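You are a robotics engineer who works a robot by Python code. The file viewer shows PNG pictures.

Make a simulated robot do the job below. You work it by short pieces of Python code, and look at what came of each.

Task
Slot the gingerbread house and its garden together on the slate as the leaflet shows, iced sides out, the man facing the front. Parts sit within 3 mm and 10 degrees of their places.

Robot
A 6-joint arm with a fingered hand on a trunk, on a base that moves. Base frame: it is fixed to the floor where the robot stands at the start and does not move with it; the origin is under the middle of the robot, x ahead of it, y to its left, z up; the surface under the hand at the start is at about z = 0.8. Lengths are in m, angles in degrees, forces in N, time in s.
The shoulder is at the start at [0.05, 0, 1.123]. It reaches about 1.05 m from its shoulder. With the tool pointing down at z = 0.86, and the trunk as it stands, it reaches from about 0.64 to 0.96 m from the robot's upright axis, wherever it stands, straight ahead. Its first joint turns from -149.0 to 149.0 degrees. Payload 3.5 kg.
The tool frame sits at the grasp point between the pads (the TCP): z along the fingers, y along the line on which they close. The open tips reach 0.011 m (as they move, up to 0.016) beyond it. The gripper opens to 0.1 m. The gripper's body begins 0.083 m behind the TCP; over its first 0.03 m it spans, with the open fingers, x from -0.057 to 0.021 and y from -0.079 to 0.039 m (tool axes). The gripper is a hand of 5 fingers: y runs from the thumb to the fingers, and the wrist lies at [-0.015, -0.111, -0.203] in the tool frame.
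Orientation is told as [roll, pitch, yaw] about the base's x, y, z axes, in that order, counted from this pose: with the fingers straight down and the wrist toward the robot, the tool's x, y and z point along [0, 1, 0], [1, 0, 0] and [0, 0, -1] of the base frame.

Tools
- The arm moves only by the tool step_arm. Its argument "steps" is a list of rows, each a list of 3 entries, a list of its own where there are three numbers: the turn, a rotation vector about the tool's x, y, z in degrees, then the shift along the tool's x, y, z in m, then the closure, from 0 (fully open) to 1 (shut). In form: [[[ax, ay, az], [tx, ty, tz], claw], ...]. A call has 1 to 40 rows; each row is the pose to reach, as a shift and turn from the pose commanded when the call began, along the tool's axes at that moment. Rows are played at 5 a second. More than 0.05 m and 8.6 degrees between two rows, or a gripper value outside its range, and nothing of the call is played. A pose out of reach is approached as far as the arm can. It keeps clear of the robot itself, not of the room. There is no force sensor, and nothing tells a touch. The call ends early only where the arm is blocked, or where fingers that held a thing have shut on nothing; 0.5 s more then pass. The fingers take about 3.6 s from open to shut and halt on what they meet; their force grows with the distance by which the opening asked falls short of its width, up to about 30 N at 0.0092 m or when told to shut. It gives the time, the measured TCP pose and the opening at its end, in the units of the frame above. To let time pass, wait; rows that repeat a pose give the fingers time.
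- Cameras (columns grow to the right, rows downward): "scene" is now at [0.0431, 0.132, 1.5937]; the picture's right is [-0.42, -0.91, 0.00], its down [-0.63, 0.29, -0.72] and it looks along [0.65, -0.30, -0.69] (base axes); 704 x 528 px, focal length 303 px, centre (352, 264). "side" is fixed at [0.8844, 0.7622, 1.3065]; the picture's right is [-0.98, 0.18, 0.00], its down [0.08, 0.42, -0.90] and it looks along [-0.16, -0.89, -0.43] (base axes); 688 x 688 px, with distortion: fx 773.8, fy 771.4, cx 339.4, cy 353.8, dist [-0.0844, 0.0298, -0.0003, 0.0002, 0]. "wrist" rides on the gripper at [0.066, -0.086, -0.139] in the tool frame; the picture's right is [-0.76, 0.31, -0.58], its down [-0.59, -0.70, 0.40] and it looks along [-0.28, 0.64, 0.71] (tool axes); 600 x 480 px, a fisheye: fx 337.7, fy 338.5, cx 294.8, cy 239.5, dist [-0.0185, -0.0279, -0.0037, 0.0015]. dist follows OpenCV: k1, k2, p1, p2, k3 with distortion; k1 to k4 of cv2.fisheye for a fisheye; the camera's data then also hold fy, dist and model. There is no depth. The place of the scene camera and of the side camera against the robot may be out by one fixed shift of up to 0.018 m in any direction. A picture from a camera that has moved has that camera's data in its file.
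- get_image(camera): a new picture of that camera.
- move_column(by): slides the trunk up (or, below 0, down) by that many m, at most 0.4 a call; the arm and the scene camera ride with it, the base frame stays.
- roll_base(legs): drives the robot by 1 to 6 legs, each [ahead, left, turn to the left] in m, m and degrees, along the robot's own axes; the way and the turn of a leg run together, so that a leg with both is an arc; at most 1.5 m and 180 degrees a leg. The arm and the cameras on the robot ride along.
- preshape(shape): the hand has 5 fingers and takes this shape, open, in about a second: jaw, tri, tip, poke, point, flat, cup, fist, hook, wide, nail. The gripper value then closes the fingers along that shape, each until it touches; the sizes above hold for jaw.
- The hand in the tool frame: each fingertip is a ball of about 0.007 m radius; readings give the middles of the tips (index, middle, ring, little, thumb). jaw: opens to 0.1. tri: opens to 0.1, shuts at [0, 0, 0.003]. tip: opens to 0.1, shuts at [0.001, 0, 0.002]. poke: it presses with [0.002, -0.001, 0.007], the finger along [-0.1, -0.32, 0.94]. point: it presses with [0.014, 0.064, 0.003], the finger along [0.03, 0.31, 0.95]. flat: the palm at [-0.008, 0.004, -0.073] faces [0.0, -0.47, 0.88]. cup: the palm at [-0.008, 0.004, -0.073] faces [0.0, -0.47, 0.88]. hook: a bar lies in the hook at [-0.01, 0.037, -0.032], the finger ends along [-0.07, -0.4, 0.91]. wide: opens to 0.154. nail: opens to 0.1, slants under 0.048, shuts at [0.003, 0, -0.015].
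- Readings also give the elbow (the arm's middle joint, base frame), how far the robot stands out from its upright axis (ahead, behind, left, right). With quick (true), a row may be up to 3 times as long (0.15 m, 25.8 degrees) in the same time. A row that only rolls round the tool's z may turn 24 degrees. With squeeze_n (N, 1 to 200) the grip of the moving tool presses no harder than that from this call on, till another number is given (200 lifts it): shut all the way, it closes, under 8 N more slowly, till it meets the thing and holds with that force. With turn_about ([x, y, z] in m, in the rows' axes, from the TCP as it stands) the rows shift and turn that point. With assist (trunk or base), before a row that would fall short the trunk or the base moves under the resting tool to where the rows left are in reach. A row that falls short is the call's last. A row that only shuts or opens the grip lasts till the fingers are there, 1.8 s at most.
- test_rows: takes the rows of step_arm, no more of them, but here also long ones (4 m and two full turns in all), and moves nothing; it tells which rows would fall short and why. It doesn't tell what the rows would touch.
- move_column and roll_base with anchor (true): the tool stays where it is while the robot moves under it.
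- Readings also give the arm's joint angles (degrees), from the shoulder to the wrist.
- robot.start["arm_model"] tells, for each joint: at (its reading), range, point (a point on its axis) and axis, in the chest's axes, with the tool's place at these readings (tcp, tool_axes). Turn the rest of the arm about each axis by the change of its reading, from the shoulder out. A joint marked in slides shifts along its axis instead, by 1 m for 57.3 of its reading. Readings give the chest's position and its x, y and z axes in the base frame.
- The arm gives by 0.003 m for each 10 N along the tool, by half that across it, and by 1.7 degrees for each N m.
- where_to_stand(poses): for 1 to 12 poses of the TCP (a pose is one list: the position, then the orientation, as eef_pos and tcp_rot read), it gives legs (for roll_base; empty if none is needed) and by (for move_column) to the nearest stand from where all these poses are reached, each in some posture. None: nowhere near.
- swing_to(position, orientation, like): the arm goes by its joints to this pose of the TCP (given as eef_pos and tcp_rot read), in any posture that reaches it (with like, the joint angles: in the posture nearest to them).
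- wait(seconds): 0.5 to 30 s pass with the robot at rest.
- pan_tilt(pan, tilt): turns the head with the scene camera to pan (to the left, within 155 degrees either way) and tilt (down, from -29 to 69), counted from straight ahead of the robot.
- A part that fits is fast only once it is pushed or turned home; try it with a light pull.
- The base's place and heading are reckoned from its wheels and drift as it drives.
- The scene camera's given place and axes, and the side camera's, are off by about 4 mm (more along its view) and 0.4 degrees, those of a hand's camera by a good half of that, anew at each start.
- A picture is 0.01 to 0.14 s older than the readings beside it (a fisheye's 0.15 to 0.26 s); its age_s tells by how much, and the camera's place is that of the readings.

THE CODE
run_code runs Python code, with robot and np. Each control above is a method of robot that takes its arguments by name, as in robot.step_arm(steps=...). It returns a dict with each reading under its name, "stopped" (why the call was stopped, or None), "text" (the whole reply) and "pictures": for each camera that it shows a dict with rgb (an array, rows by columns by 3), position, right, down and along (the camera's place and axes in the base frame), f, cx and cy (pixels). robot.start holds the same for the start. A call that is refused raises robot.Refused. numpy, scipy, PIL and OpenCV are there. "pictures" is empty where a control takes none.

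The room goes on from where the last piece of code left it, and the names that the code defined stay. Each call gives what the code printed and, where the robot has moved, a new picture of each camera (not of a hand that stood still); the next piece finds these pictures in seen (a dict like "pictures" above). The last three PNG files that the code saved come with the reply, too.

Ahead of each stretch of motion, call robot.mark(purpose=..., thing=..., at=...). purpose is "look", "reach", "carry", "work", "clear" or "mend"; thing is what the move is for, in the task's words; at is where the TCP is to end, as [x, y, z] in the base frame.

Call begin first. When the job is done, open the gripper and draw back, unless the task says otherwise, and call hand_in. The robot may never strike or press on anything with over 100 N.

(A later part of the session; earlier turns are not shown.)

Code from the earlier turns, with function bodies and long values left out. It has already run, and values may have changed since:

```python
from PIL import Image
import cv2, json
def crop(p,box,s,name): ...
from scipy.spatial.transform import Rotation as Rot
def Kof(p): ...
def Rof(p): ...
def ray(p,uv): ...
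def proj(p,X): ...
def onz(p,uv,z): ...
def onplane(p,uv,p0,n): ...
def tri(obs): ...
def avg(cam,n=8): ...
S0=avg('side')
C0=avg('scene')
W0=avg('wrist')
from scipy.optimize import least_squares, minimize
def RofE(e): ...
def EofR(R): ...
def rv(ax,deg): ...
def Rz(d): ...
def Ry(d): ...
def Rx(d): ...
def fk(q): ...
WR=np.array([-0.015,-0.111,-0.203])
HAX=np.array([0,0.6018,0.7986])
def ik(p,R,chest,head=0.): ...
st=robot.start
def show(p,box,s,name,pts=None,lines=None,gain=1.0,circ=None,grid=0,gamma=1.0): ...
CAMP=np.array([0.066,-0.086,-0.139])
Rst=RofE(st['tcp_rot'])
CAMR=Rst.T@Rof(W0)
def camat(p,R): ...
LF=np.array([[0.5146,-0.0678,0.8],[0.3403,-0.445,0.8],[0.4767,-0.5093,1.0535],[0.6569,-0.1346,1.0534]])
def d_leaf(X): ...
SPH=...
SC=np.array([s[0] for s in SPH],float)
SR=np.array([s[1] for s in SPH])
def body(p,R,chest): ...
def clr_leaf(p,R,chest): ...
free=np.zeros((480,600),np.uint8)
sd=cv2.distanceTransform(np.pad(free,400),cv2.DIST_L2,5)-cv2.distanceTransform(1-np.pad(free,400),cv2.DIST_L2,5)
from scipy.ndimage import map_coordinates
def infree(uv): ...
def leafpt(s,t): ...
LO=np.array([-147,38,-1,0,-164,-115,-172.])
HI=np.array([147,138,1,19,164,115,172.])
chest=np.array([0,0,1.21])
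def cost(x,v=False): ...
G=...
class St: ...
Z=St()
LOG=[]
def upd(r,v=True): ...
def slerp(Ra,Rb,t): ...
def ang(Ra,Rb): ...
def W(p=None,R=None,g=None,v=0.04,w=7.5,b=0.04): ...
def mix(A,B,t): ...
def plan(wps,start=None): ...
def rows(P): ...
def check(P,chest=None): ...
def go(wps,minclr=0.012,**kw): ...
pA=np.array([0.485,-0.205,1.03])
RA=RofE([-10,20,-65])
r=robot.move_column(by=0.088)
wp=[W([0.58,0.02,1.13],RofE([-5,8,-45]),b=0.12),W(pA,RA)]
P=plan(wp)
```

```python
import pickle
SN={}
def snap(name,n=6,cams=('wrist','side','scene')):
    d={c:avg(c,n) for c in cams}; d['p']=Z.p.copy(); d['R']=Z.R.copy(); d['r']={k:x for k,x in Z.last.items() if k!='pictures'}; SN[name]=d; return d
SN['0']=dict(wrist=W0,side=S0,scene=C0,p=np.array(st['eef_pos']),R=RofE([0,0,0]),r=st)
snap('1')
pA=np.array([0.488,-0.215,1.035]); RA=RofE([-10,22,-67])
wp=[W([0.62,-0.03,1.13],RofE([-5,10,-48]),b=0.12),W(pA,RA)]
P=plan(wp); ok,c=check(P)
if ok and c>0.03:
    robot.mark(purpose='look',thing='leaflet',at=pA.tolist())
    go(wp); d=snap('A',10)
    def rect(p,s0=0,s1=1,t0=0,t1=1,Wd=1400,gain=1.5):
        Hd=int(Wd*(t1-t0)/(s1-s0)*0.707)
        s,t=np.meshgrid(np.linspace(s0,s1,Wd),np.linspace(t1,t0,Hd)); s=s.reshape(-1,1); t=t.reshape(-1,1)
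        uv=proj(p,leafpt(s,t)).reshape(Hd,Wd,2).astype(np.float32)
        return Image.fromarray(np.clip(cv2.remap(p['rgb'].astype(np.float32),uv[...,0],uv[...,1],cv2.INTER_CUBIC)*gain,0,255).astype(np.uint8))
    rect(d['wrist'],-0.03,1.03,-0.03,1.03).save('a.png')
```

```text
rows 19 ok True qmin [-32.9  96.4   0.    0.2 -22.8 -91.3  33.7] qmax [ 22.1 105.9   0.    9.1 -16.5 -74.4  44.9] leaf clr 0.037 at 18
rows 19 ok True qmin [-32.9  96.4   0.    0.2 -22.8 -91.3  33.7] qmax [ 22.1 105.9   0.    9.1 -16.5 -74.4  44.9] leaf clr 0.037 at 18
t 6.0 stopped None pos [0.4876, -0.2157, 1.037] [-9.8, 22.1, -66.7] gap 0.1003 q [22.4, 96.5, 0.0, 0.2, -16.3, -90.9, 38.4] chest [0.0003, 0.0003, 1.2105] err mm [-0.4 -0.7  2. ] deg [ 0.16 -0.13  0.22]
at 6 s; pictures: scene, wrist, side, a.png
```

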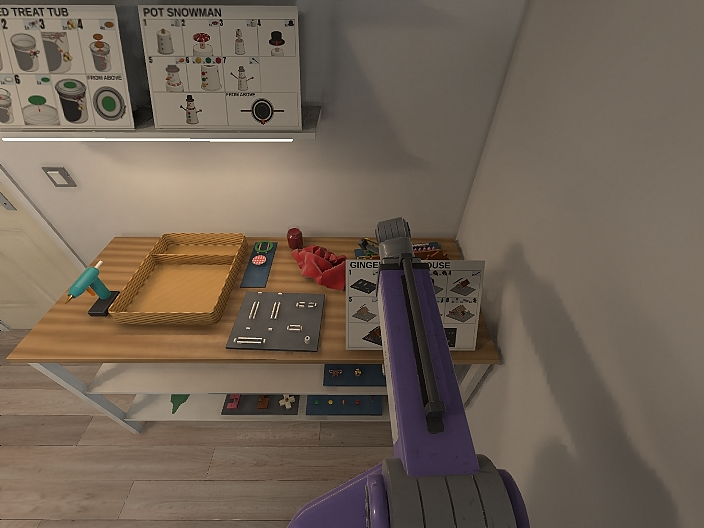

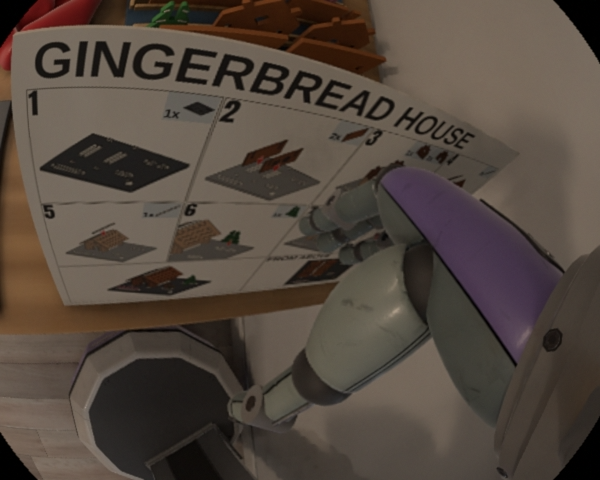

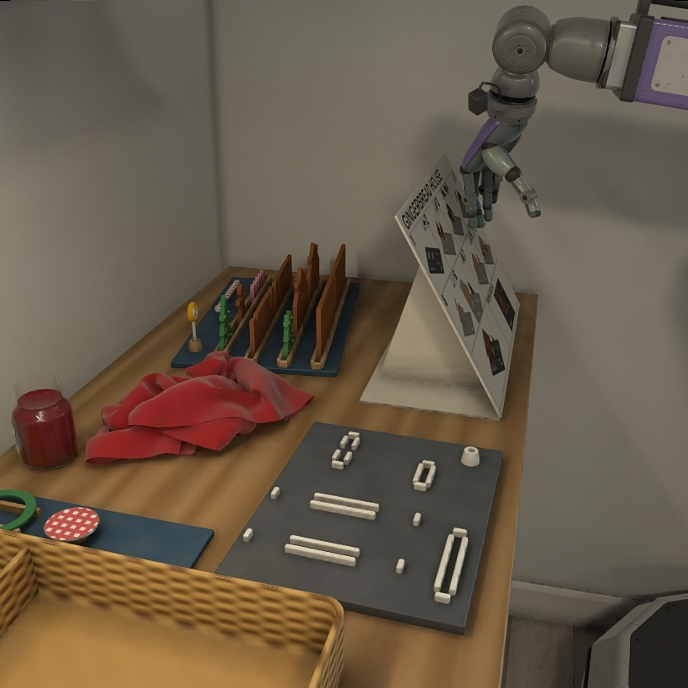

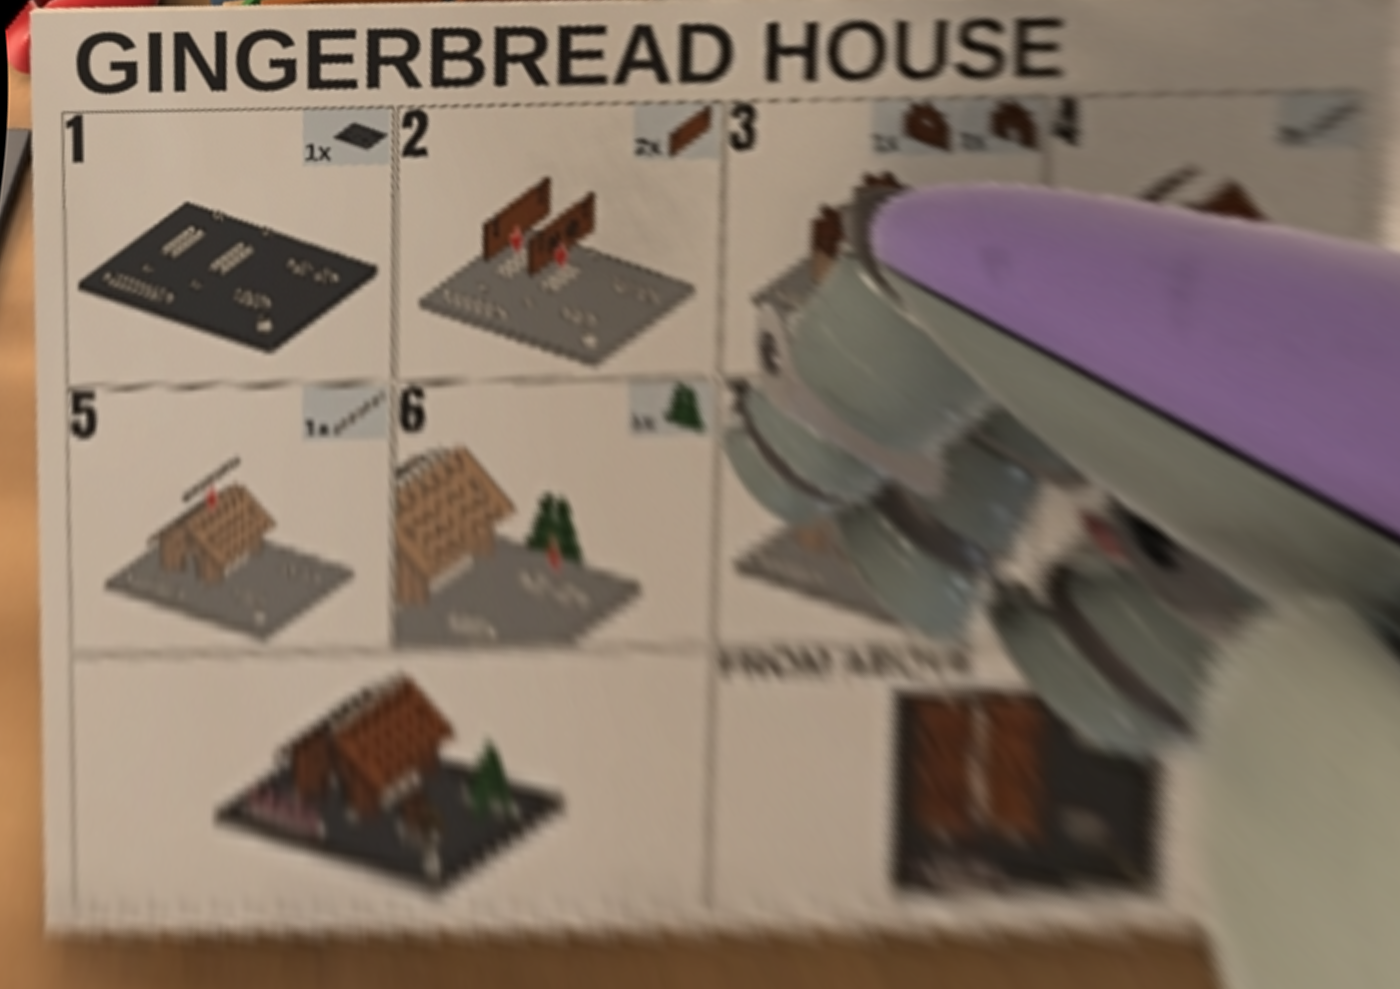

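```python
d=SN['A']
show(d['wrist'],(120,0,400,90),5,'a.png',gain=2.0)
rect(d['wrist'],0.24,0.5,0.6,0.92,1000,gain=2).save('b.png')
show(d['side'],(440,0,688,240),4,'c.png',gain=1.5,circ=list(zip(*body(Z.p,Z.R,Z.chest))))
G=np.array([leafpt(s,t) for s in np.linspace(0.52,0.97,5) for t in np.linspace(0.33,0.88,4)])
def cost2(x,v=False):
    p=x[:3];R=RofE(x[3:]*100); X,r=body(p,R,chest); b=X@np.array([0.423,0.906,0])-r
    return cost(x,v)+1e4*min(b.min()+0.30,0)**2+0.2*np.sum((x[3:]-[-.1,.22,-.67])**2)
for x0 in ([0.38,-0.41,1.02,0,0.2,-0.6],[0.36,-0.43,1.0,0.1,0.15,-0.4]):
    r=minimize(cost2,x0,method='Nelder-Mead',options=dict(maxiter=2500,xatol=1e-4,fatol=1e-5)); r=minimize(cost2,r.x,method='Nelder-Mead',options=dict(maxiter=1500)); print(cost2(r.x,True))
# right wall: floor edge in wrist picture
print(onz(d['wrist'],[(238,322),(246,400),(252,470)],0)@np.array([0.423,0.906,0]))
print(onz(d['wrist'],[(150,326),(190,331),(110,338),(70,400)],0.3))
```

```text
[ 0.364  -0.3921  0.9872] [ -0.0169  25.7401 -57.8549] [ 52.7023  90.9311   0.       0.4752  -1.0349 -79.7182   5.2284] 0.039705632336517575 67.8580789398553 1.9538807 [ 0.4108 -0.3425  1.1497]
-8.340102090158434
[ 0.3717 -0.3834  0.9893] [ -5.5142  25.4187 -62.5402] [ 48.9535  91.2267   0.       0.4761  -7.1044 -80.9257  11.2016] 0.03965644166649348 68.46726665583549 2.2102737 [ 0.4321 -0.3284  1.1455]
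-8.340604104005074
[-0.3792 -0.3907 -0.3856]
[[ 0.3094 -0.1476  0.3   ]
 [ 0.2401 -0.2373  0.3   ]
 [ 0.3358 -0.0338  0.3   ]
 [ 0.2445  0.1793  0.3   ]]
at 6 s; pictures: a.png, b.png, c.png
```

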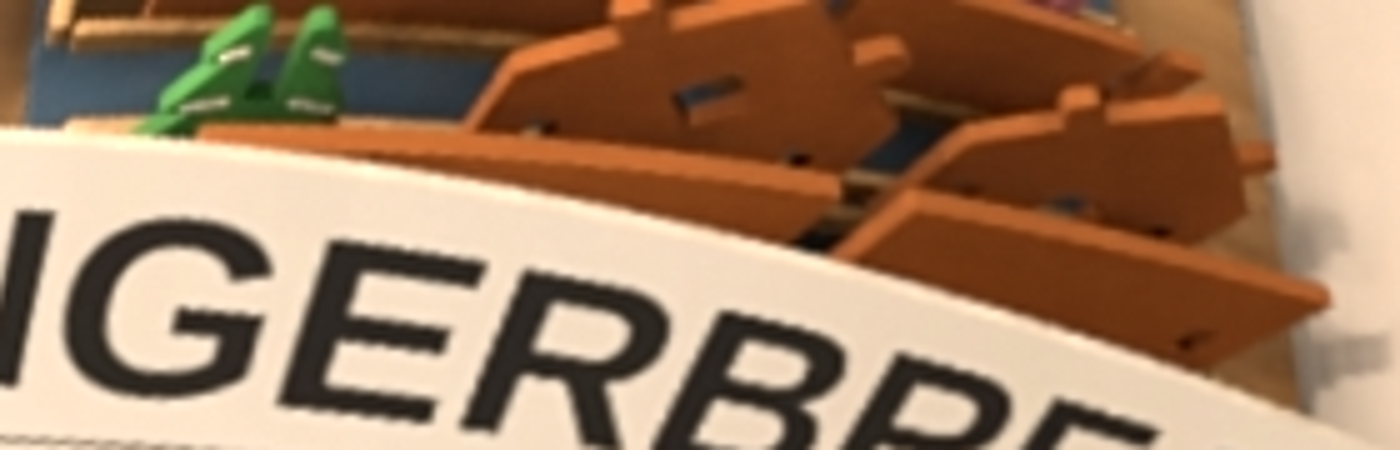

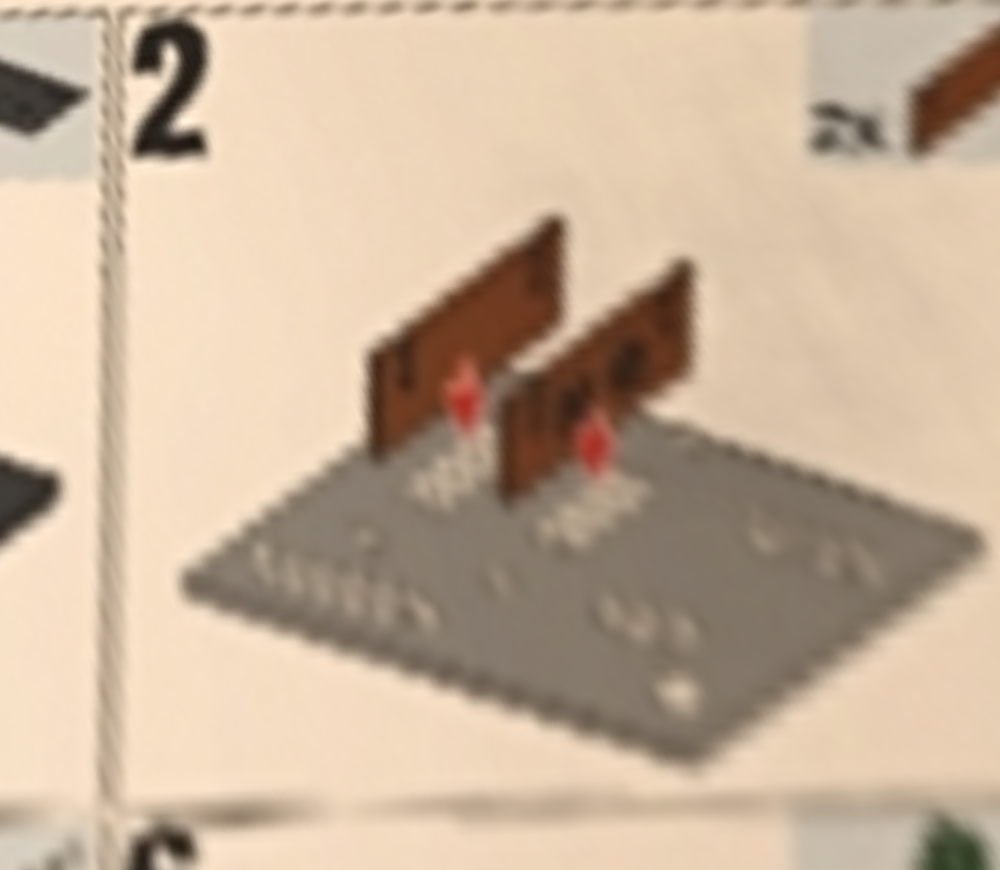

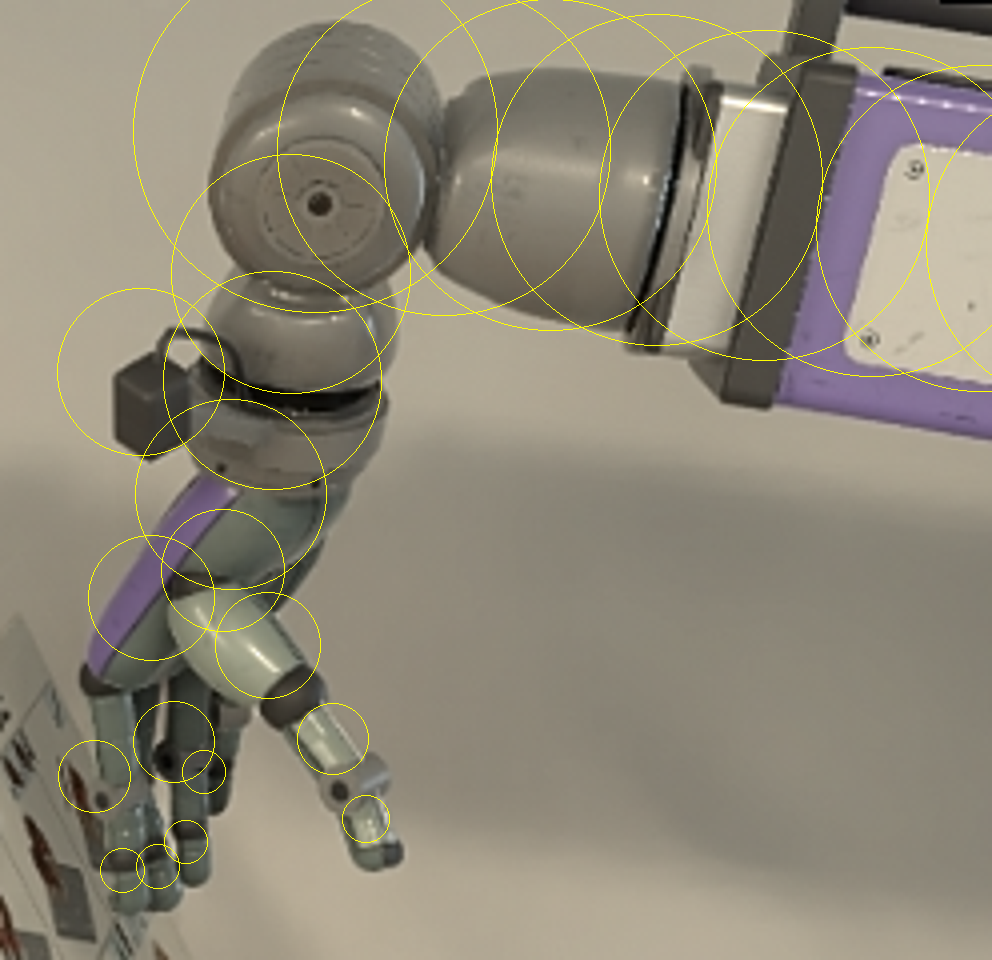

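```python
pB=np.array([0.365,-0.380,0.992]); RB=RofE([-5.5,26,-62.5])
robot.mark(purpose='look',thing='leaflet',at=pB.tolist())
go([W([0.438,-0.305,1.018],RofE([-8,26,-65]),b=0.1),W(pB,RB)],minclr=0.03)
d=snap('B',10)
rect(d['wrist'],0.42,1.03,0.3,0.95,1400,gain=2).save('a.png')
rect(d['wrist'],0.0,1.03,-0.03,0.4,1400,gain=2).save('b.png')
```

```text
rows 8 ok True qmin [ 22.9  91.5   0.    0.2 -16.1 -90.7  10.6] qmax [ 49.3  96.2   0.    0.3  -6.9 -81.7  37.9] leaf clr 0.034 at 2
t 8.0 stopped None pos [0.3649, -0.3819, 0.9947] [-5.4, 26.0, -62.6] gap 0.1003 q [49.7, 91.8, 0.0, 0.3, -6.8, -82.0, 10.4] chest [0.0003, 0.0001, 1.2098] err mm [-0.1 -1.9  2.7] deg [ 0.04 -0.08 -0.14]
at 8 s; pictures: scene, wrist, side, a.png, b.png
```

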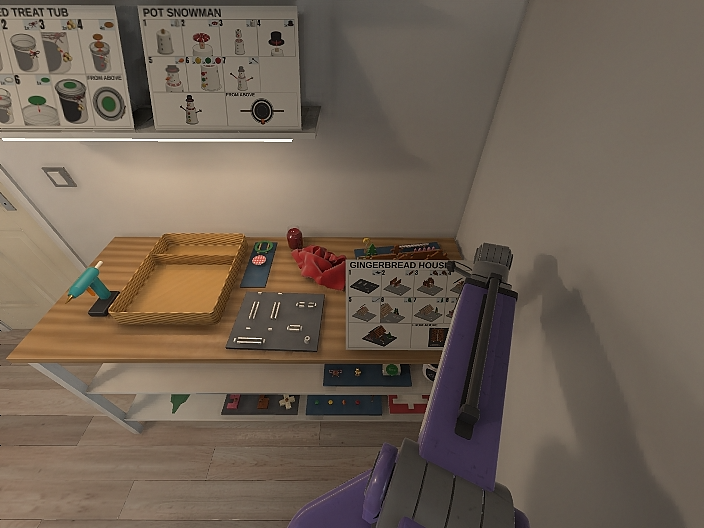

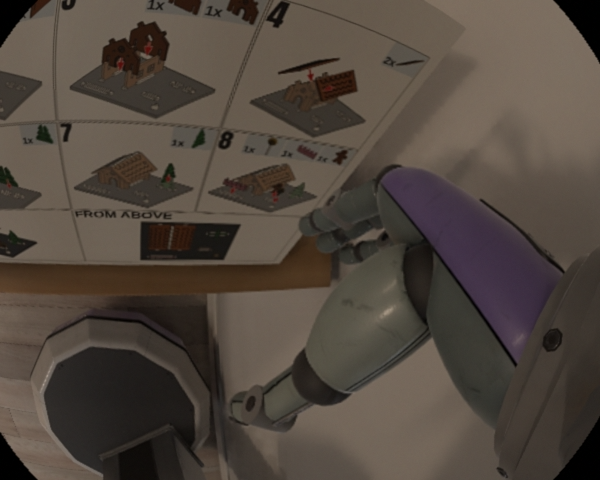

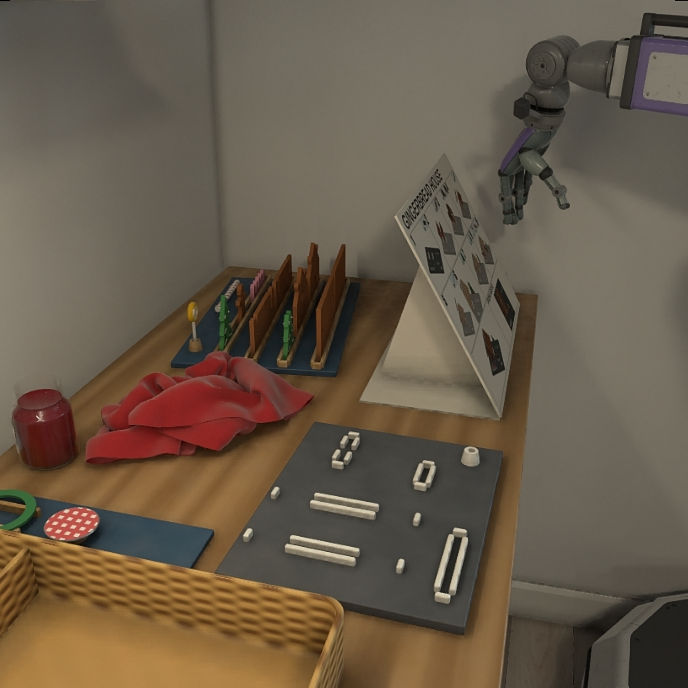

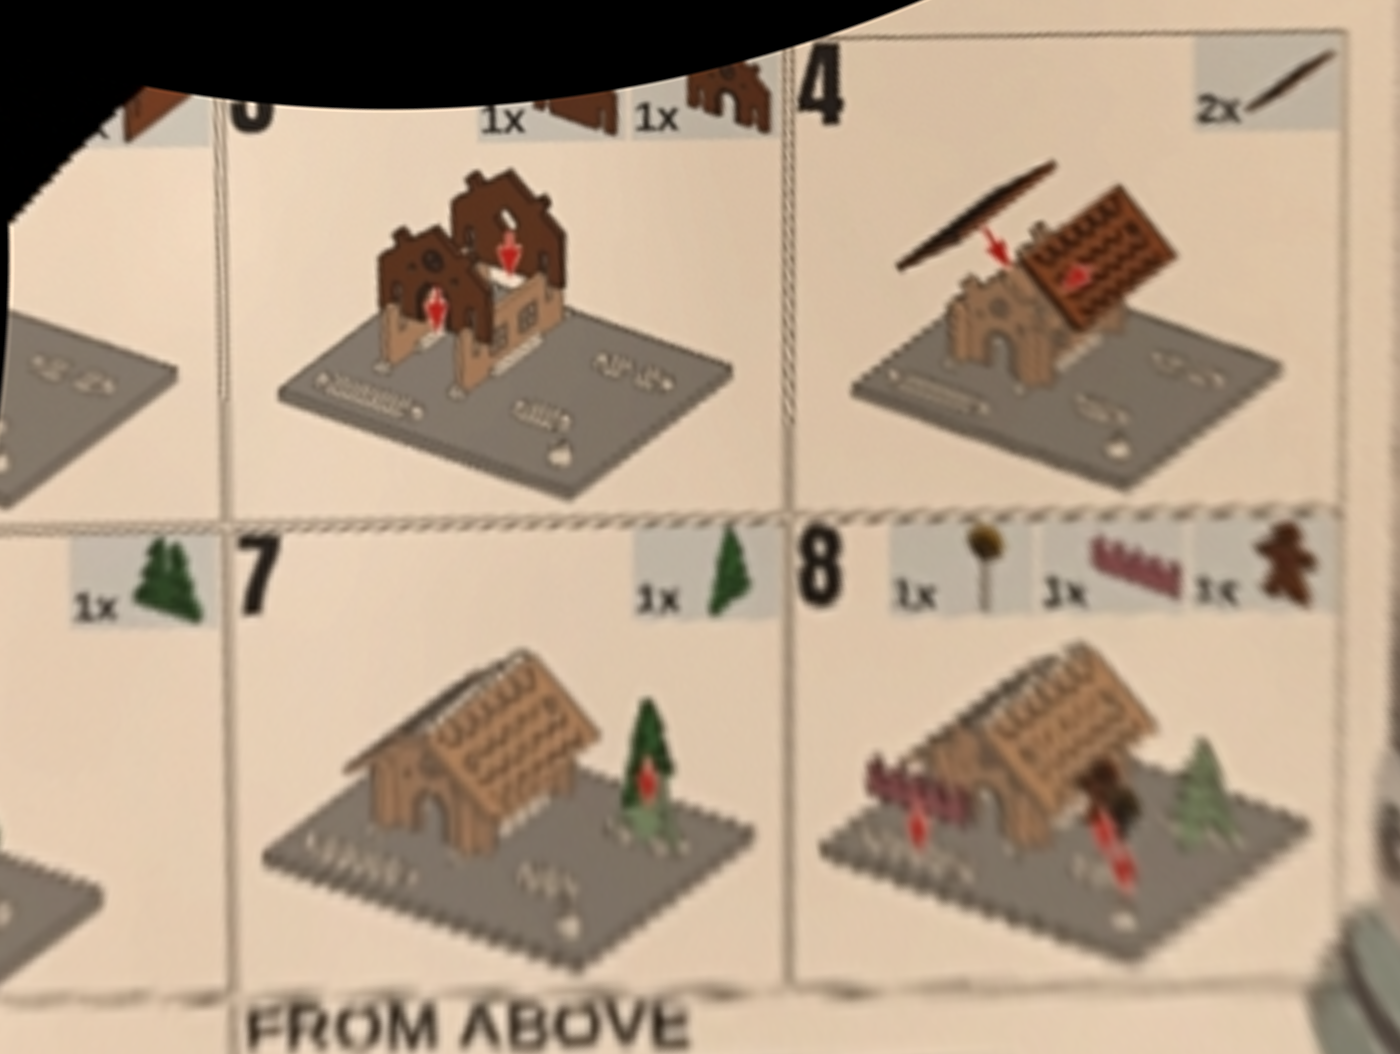

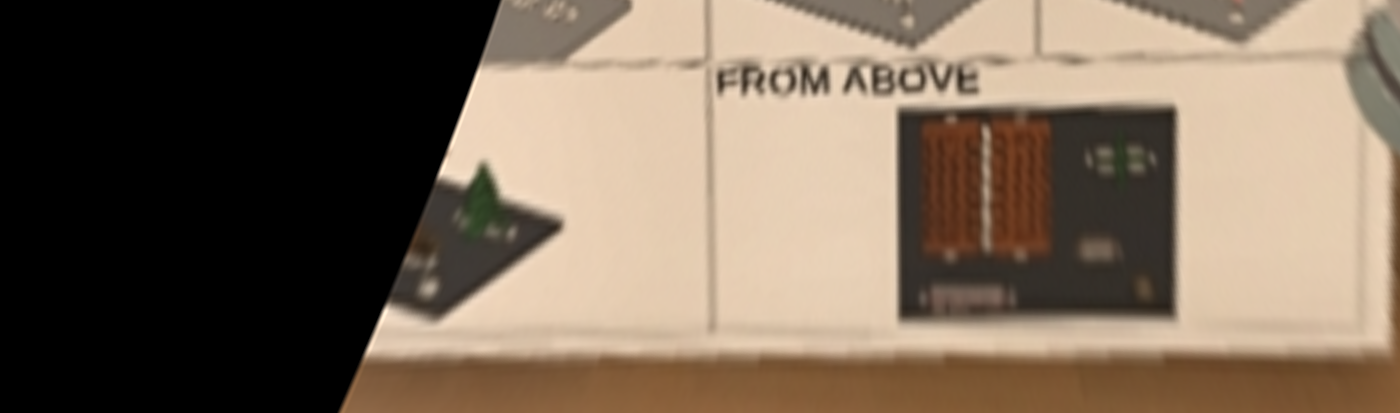

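```python
def AB(a,b,z): return np.array([0.9063*a+0.4226*b,-0.4226*a+0.9063*b,z])
def toAB(X): X=np.asarray(X); return X@np.array([[0.9063,0.4226,0],[-0.4226,0.9063,0],[0,0,1]])
print('shelf',toAB(tri([(SN['0']['scene'],(313,96)),(SN['1']['scene'],(316,128))])[0]))
print('gable top',toAB(tri([(SN['A']['wrist'],(364,20)),(S0,(313,243))])[0]))
print('leaf top',tri([(SN['A']['wrist'],(518,153)),(SN['B']['wrist'],(465,28)),(SN['1']['scene'],(485,261))]),tri([(SN['A']['wrist'],(13,32)),(SN['0']['scene'],(346,237)),(SN['1']['scene'],(346,260))]))
LF[2:,2]=1.06
pC=AB(0.79,-0.205,0.995)
wp=[W(AB(0.54,-0.195,1.135),b=0.09),W(AB(0.77,-0.2,1.135),b=0.09),W(pC)]
P=plan(wp); check(P)
```

```text
shelf [0.9202 0.2484 1.3417]
gable top [ 0.8676 -0.2001  0.9009]
leaf top (array([ 0.4758, -0.5097,  1.0633]), [array([-0.6,  4.3]), array([-7.7, -0.5]), array([ 0.9, -2.2])]) (array([ 0.6601, -0.1339,  1.0529]), [array([2.6, 7.8]), array([-0.7, -0.5]), array([-0.2, -1. ])])
rows 15 ok True qmin [ 41.1  91.2   0.    0.3  -8.2 -95.3  10.6] qmax [ 49.2 104.8   0.   16.6  -6.9 -82.5  18.9] leaf clr 0.04 at 6
at 8 s; pictures: none, as the robot has not moved
```

```python
robot.mark(purpose='reach',thing='side wall',at=pC.tolist())
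go(wp,minclr=0.03); d=snap('C',10)
show(d['wrist'],(0,0,420,400),3.2,'a.png',gain=1.7,grid=20)
```

```text
rows 15 ok True qmin [ 41.1  91.2   0.    0.3  -8.2 -95.3  10.6] qmax [ 49.2 104.8   0.   16.6  -6.9 -82.5  18.9] leaf clr 0.04 at 6
t 12.0 stopped None pos [0.6292, -0.52, 0.9984] [-5.6, 26.0, -62.7] gap 0.1003 q [41.3, 91.5, 0.0, 16.6, -8.3, -82.7, 18.9] chest [0.001, -0.0002, 1.2102] err mm [-0.1 -0.4  3.4] deg [-0.04  0.08 -0.16]
at 12 s; pictures: scene, wrist, side, a.png
```

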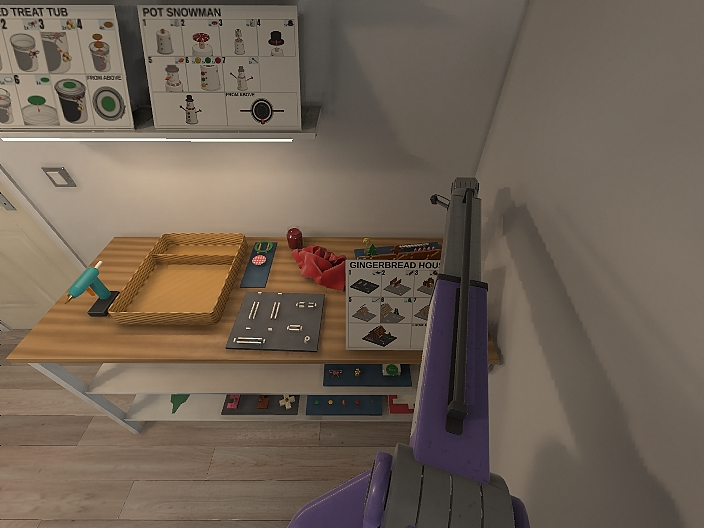

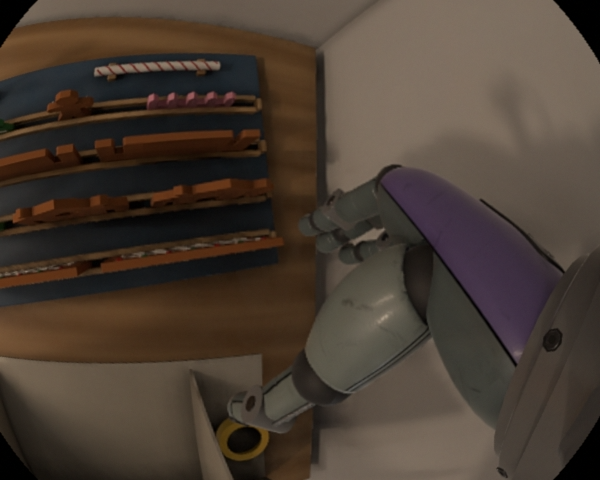

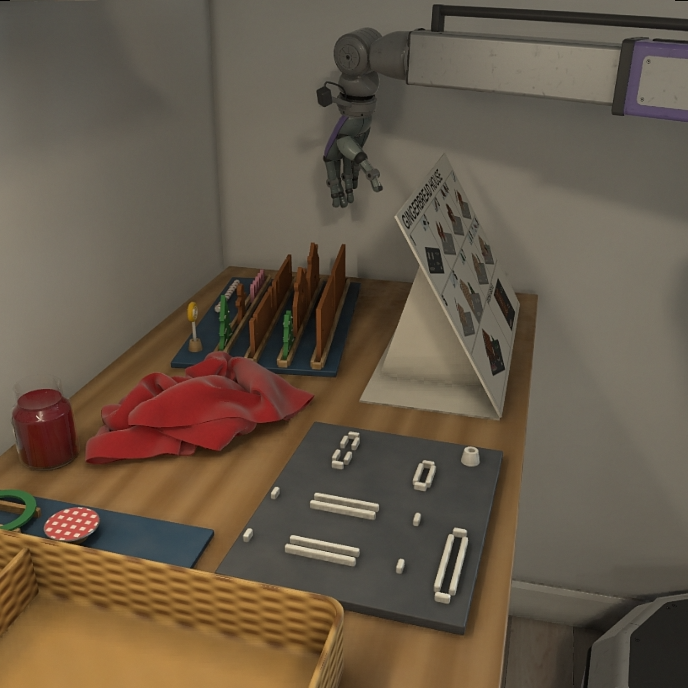

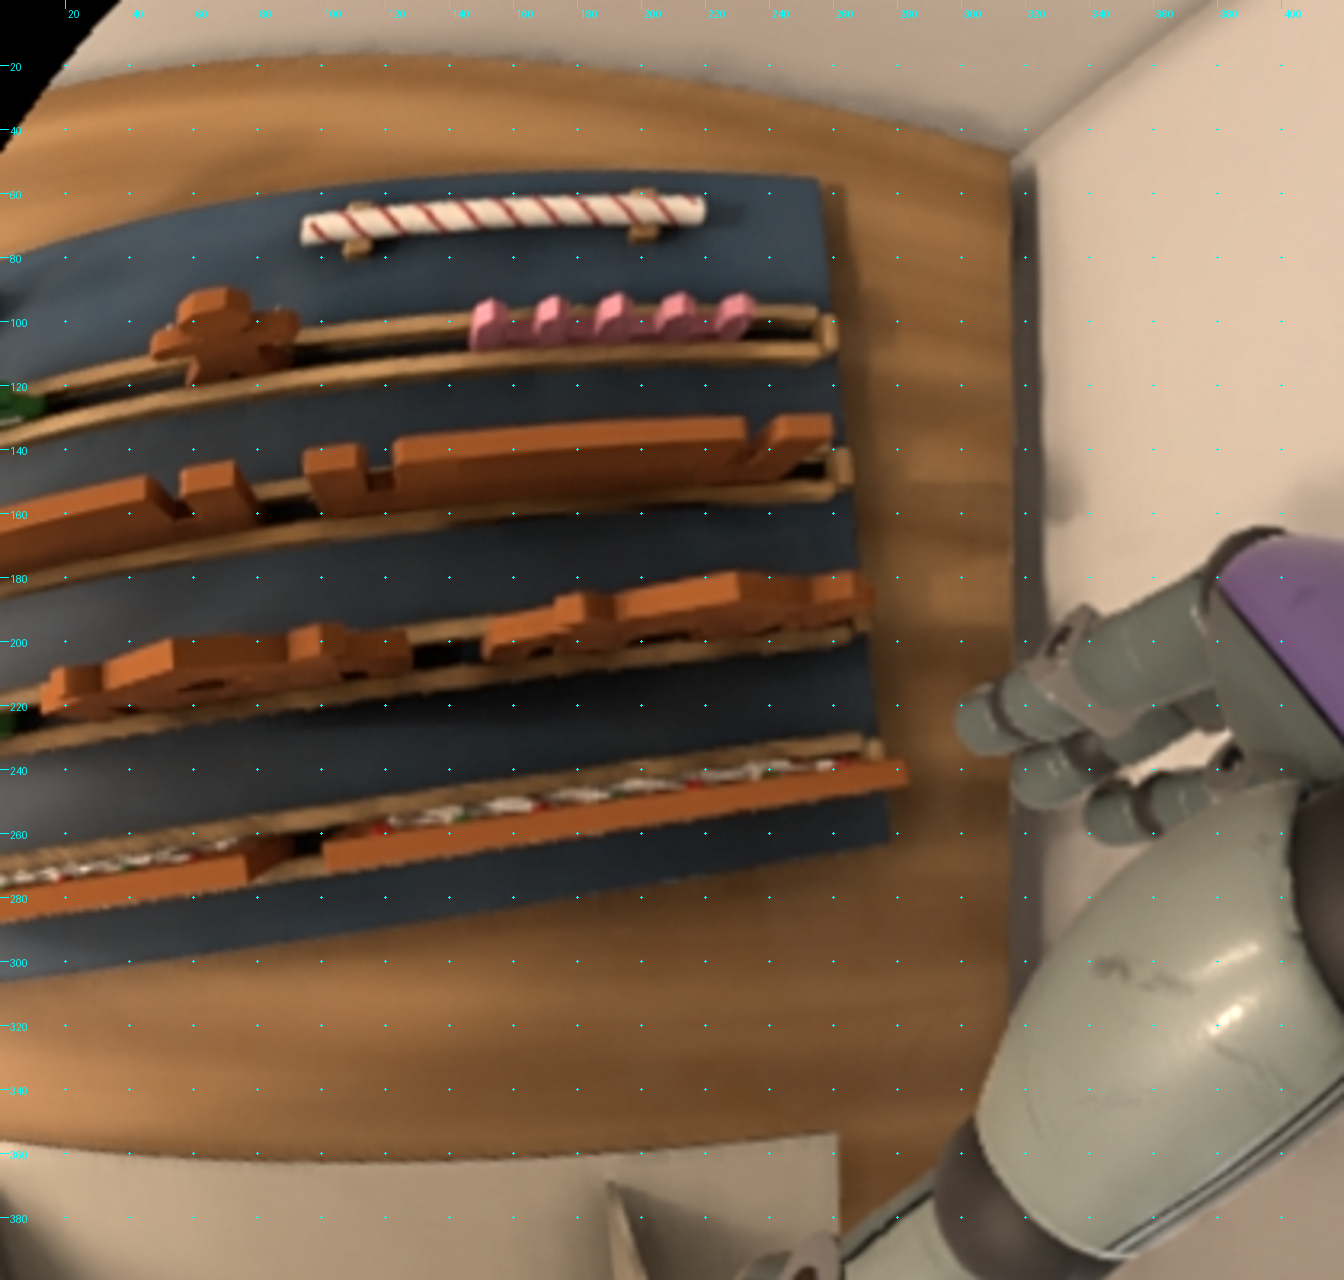

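```python
robot.mark(purpose='reach',thing='side wall',at=(Z.p+[0.088,0,0]).tolist())
r=robot.roll_base(legs=[[0.088,0,0]]); print(r['text'])
Z.p=np.array(r['eef_pos']); Z.R=Rz(r['robot x, y, heading'][2]+0.1)@Z.R; upd(r)
d=snap('D',10)
show(d['wrist'],(0,60,360,400),3.6,'a.png',gain=2,grid=20)
```

```text
clock: 13.4
eef_pos: [0.7182, -0.5224, 0.9975]
tcp_rot: [-5.6, 26.0, -62.8]
finger_gap: 0.1003
shape: jaw
fingertips: [[0.006, 0.0546, -0.0006], [-0.0104, 0.057, 0.0036], [-0.0277, 0.0565, 0.0], [-0.0433, 0.053, -0.0213], [-0.0006, -0.0579, 0.0031]]
joint angles: [41.3, 91.5, 0.0, 16.6, -8.3, -82.7, 18.9]
elbow: [0.6402, -0.4451, 1.2269]
trunk travel left (down, up): [-0.705, 0.005]
robot x, y, heading: [0.0884, -0.0029, 0.1]
stands out: [0.711, 0.318, 0.31, 0.6]
chest position: [0.0897, -0.0015, 1.2097]
chest axes: [[1.0, -0.0017, -0.001], [0.0017, 1.0, 0.0006], [0.001, -0.0006, 1.0]]
head pan, tilt: [-24.9, 44.0]
t 13.4 stopped None pos [0.7182, -0.5224, 0.9975] [-5.6, 26.0, -62.8] gap 0.1003 q [41.3, 91.5, 0.0, 16.6, -8.3, -82.7, 18.9] chest [0.0897, -0.0015, 1.2097] err mm [0. 0. 0.] deg [-0.04  0.08 -0.46]
at 13 s; pictures: scene, wrist, side, a.png
```

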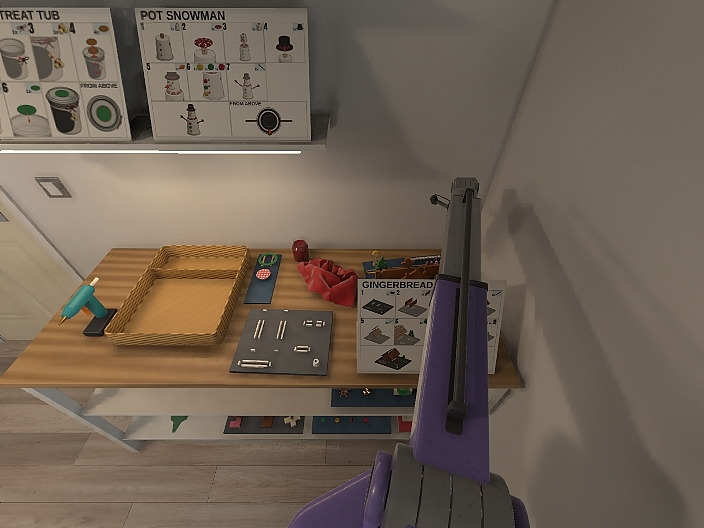

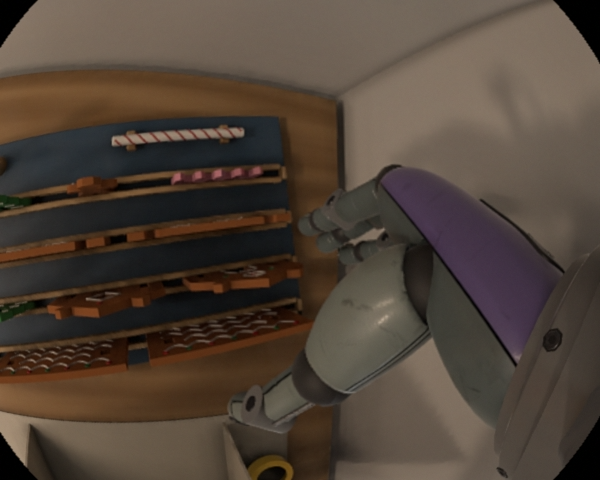

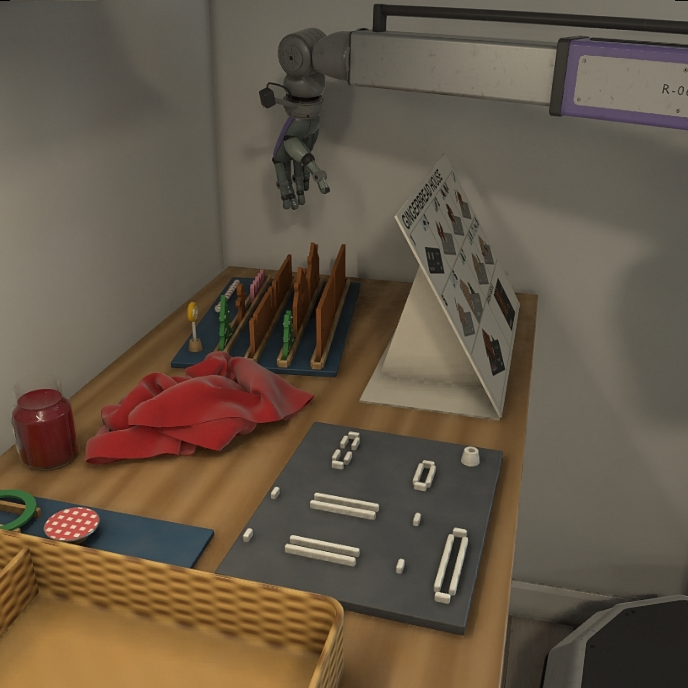

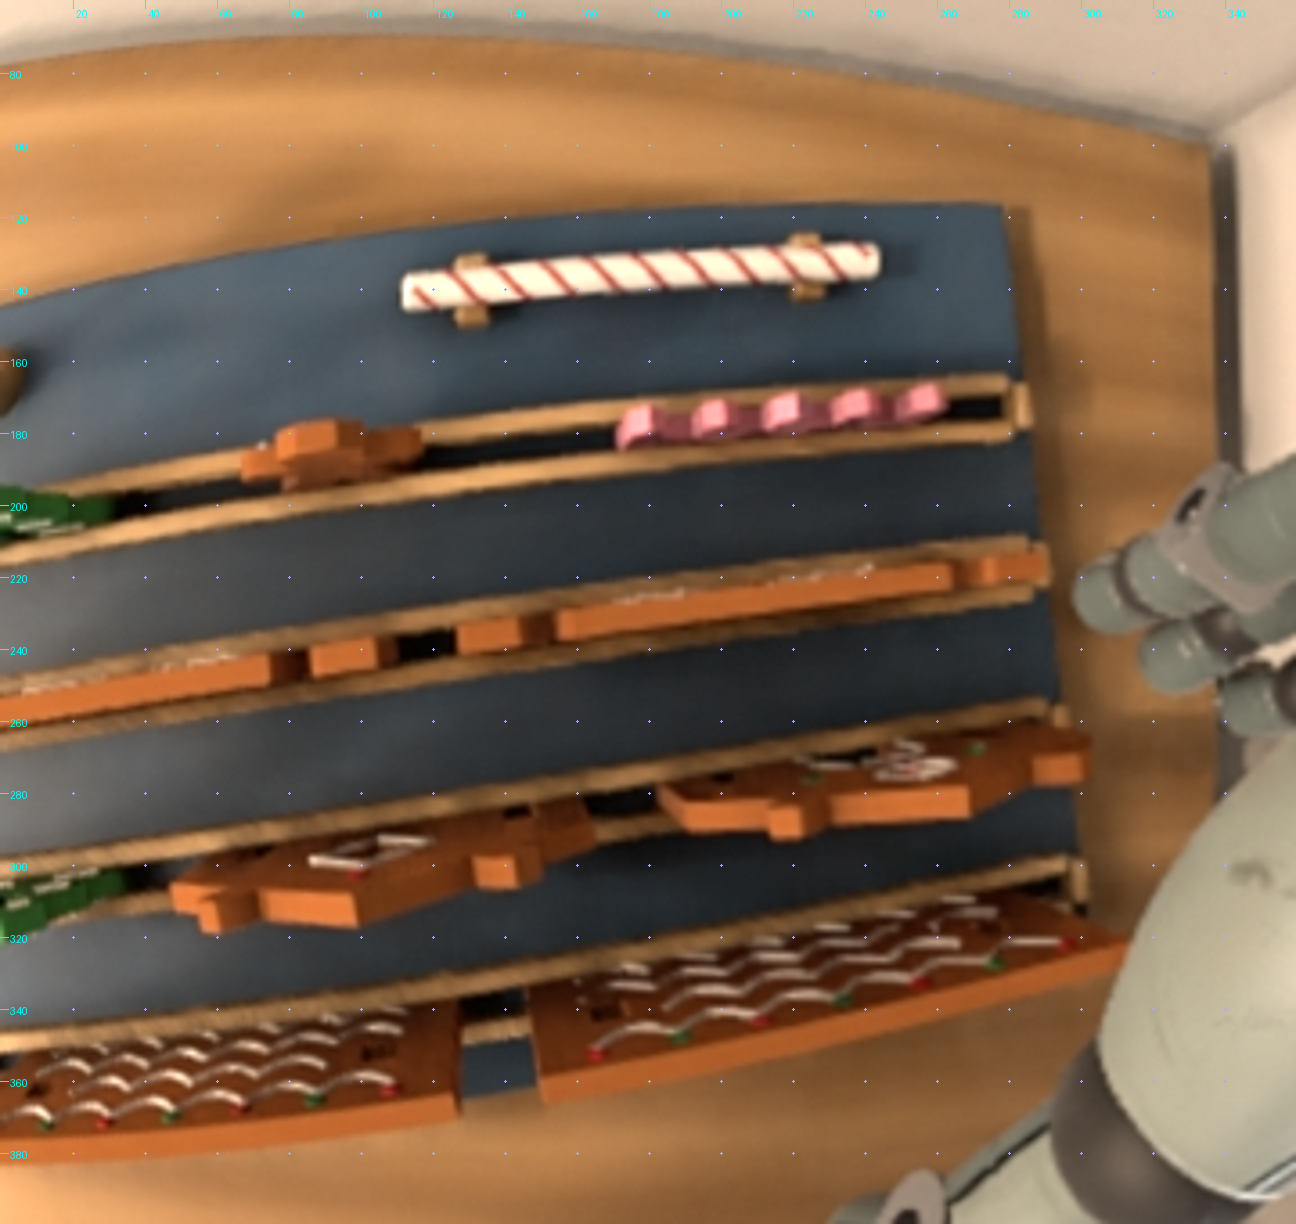

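```python
wA,wC,wD=SN['A']['wrist'],SN['C']['wrist'],SN['D']['wrist']
c_=lambda x,y:(wC,np.array([x/3.2-.5,y/3.2-.5])); d_=lambda x,y:(wD,np.array([x/3.6-.5,y/3.6-.5+60])); a_=lambda x,y:(wA,np.array([x/5-.5+120,y/5-.5]))
T={'wallR_Lfar':[c_(305,451),d_(457,625)],'wallR_Lnear':[c_(305,468),d_(457,650)],'wallR_Rfar':[c_(832,414),d_(1045,552)],'wallR_Rnear':[c_(833,432),d_(1045,578)],
'slot1a':[c_(361,444),d_(522,617)],'slot1b':[c_(394,439),d_(558,612)],'slot2a':[c_(745,417),d_(951,562)],'slot2b':[c_(778,415),d_(984,558)],
'wallL_Rfar':[c_(235,460),d_(378,641)],
'gabL_apex_far':[c_(173,641),d_(355,893)],'gabL_apex_near':[c_(173,667),d_(357,926)],'gabR_apex_far':[c_(737,571),d_(969,786)],'gabR_apex_near':[c_(739,598),d_(970,815),a_(1228,112)],
'roofR_Lfar':[c_(323,845),d_(541,1076)],'roofR_Lnear':[c_(324,872),d_(544,1102),a_(912,208)],'roofR_Rnear':[c_(907,785),a_(1330,305)],'roofL_Rnear':[c_(247,880),d_(459,1116),a_(840,200)],
'rack_farR':[c_(818,179),d_(1003,206)],'ridgeL':[c_(303,230),d_(404,292)],'ridgeR':[c_(705,209),d_(878,259)],'man':[c_(212,298),d_(310,434)],'fence1':[c_(490,306),d_(645,416)],'fence5':[c_(742,300),d_(930,396)]}
XT={}
for k,o in T.items():
    X,e=tri(o); XT[k]=X; print(k,X,e)
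v=XT['wallL_Rfar']-XT['wallR_Rfar']; th=np.degrees(np.arctan2(-v[0],v[1])); print(th)
for k in XT: print(k,np.round((Rz(-th)@(XT[k]-XT['wallR_Lfar']))*1000,1))
show(S0,(160,230,370,385),6,'a.png',gain=1.8,grid=10)
show(wA,(120,0,400,90),5,'b.png',gain=2.0,grid=10)
```

```text
wallR_Lfar [ 0.7859 -0.4594  0.8601] [array([ 0.1, -0.1]), array([-0.1,  0.1])]
wallR_Lnear [ 0.7806 -0.4576  0.8624] [array([-0.4,  0.1]), array([ 0.4, -0.2])]
wallR_Rfar [ 0.7422 -0.6074  0.8609] [array([-1.1,  0.4]), array([ 1.1, -0.4])]
wallR_Rnear [ 0.7362 -0.6035  0.8642] [array([-1.6,  0.5]), array([ 1.5, -0.5])]
slot1a [ 0.7811 -0.4749  0.8605] [array([-0.1,  0. ]), array([ 0.1, -0. ])]
slot1b [ 0.7786 -0.4838  0.861 ] [array([-0.5,  0.2]), array([ 0.5, -0.2])]
slot2a [ 0.7499 -0.5821  0.8587] [array([-1. ,  0.3]), array([ 1. , -0.4])]
slot2b [ 0.7472 -0.5914  0.8592] [array([-1.4,  0.5]), array([ 1.4, -0.5])]
wallL_Rfar [ 0.7903 -0.4401  0.8657] [array([ 0.5, -0.2]), array([-0.5,  0.2])]
gabL_apex_far [ 0.7451 -0.4149  0.8977] [array([ 1.1, -0.5]), array([-1. ,  0.6])]
gabL_apex_near [ 0.7391 -0.4127  0.8995] [array([ 0.6, -0.3]), array([-0.5,  0.3])]
gabR_apex_far [ 0.7055 -0.55    0.8976] [array([-0.7,  0.3]), array([ 0.7, -0.3])]
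gabR_apex_near [ 0.7002 -0.5452  0.9069] [array([-1.1, -1.6]), array([2.3, 1.6]), array([-0.8,  0. ])]
roofR_Lfar [ 0.6859 -0.4295  0.879 ] [array([ 1. , -0.5]), array([-0.9,  0.5])]
roofR_Lnear [ 0.6823 -0.4289  0.8916] [array([ 0.2, -3. ]), array([0.6, 2.6]), array([-0.6,  0.2])]
roofR_Rnear [ 0.6384 -0.5726  0.8932] [array([-1.5, -1.1]), array([0.9, 0.6])]
roofL_Rnear [ 0.688  -0.4095  0.8906] [array([ 0.6, -2.1]), array([0.8, 2.3]), array([-0.9, -0.2])]
rack_farR [ 0.8461 -0.6672  0.8031] [array([-0.9,  0.3]), array([ 0.9, -0.3])]
ridgeL [ 0.8796 -0.4765  0.8139] [array([-0.,  0.]), array([ 0., -0.])]
ridgeR [ 0.8399 -0.615   0.8116] [array([-0.9,  0.3]), array([ 0.9, -0.3])]
man [ 0.8411 -0.4433  0.8661] [array([-0.7,  0.3]), array([ 0.7, -0.3])]
fence1 [ 0.8165 -0.5259  0.8367] [array([-0.7,  0.2]), array([ 0.7, -0.3])]
fence5 [ 0.7931 -0.6043  0.8358] [array([-1.4,  0.5]), array([ 1.4, -0.5])]
-16.062463171232718
wallR_Lfar [0. 0. 0.]
wallR_Lnear [-5.6  0.3  2.2]
wallR_Rfar [  -1.1 -154.4    0.8]
wallR_Rnear [  -7.9 -152.3    4.1]
slot1a [ -0.3 -16.3   0.4]
slot1b [ -0.3 -25.5   0.9]
slot2a [  -0.7 -127.9   -1.4]
slot2b [  -0.7 -137.6   -1. ]
wallL_Rfar [-1.1 19.8  5.6]
gabL_apex_far [-51.6  31.4  37.5]
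gabL_apex_near [-57.9  31.9  39.4]
gabR_apex_far [ -52.2 -109.4   37.4]
gabR_apex_near [ -58.6 -106.2   46.8]
roofR_Lfar [-104.4    1.    18.9]
roofR_Lnear [-108.     0.6   31.4]
roofR_Rnear [-110.4 -149.6   33. ]
roofL_Rnear [-107.9   20.9   30.5]
rack_farR [ 115.3 -183.1  -57. ]
ridgeL [ 94.8   9.4 -46.2]
ridgeR [  94.9 -134.6  -48.5]
man [48.6 30.7  6. ]
fence1 [ 47.8 -55.5 -23.4]
fence5 [  47.  -137.3  -24.3]
at 13 s; pictures: a.png, b.png
```

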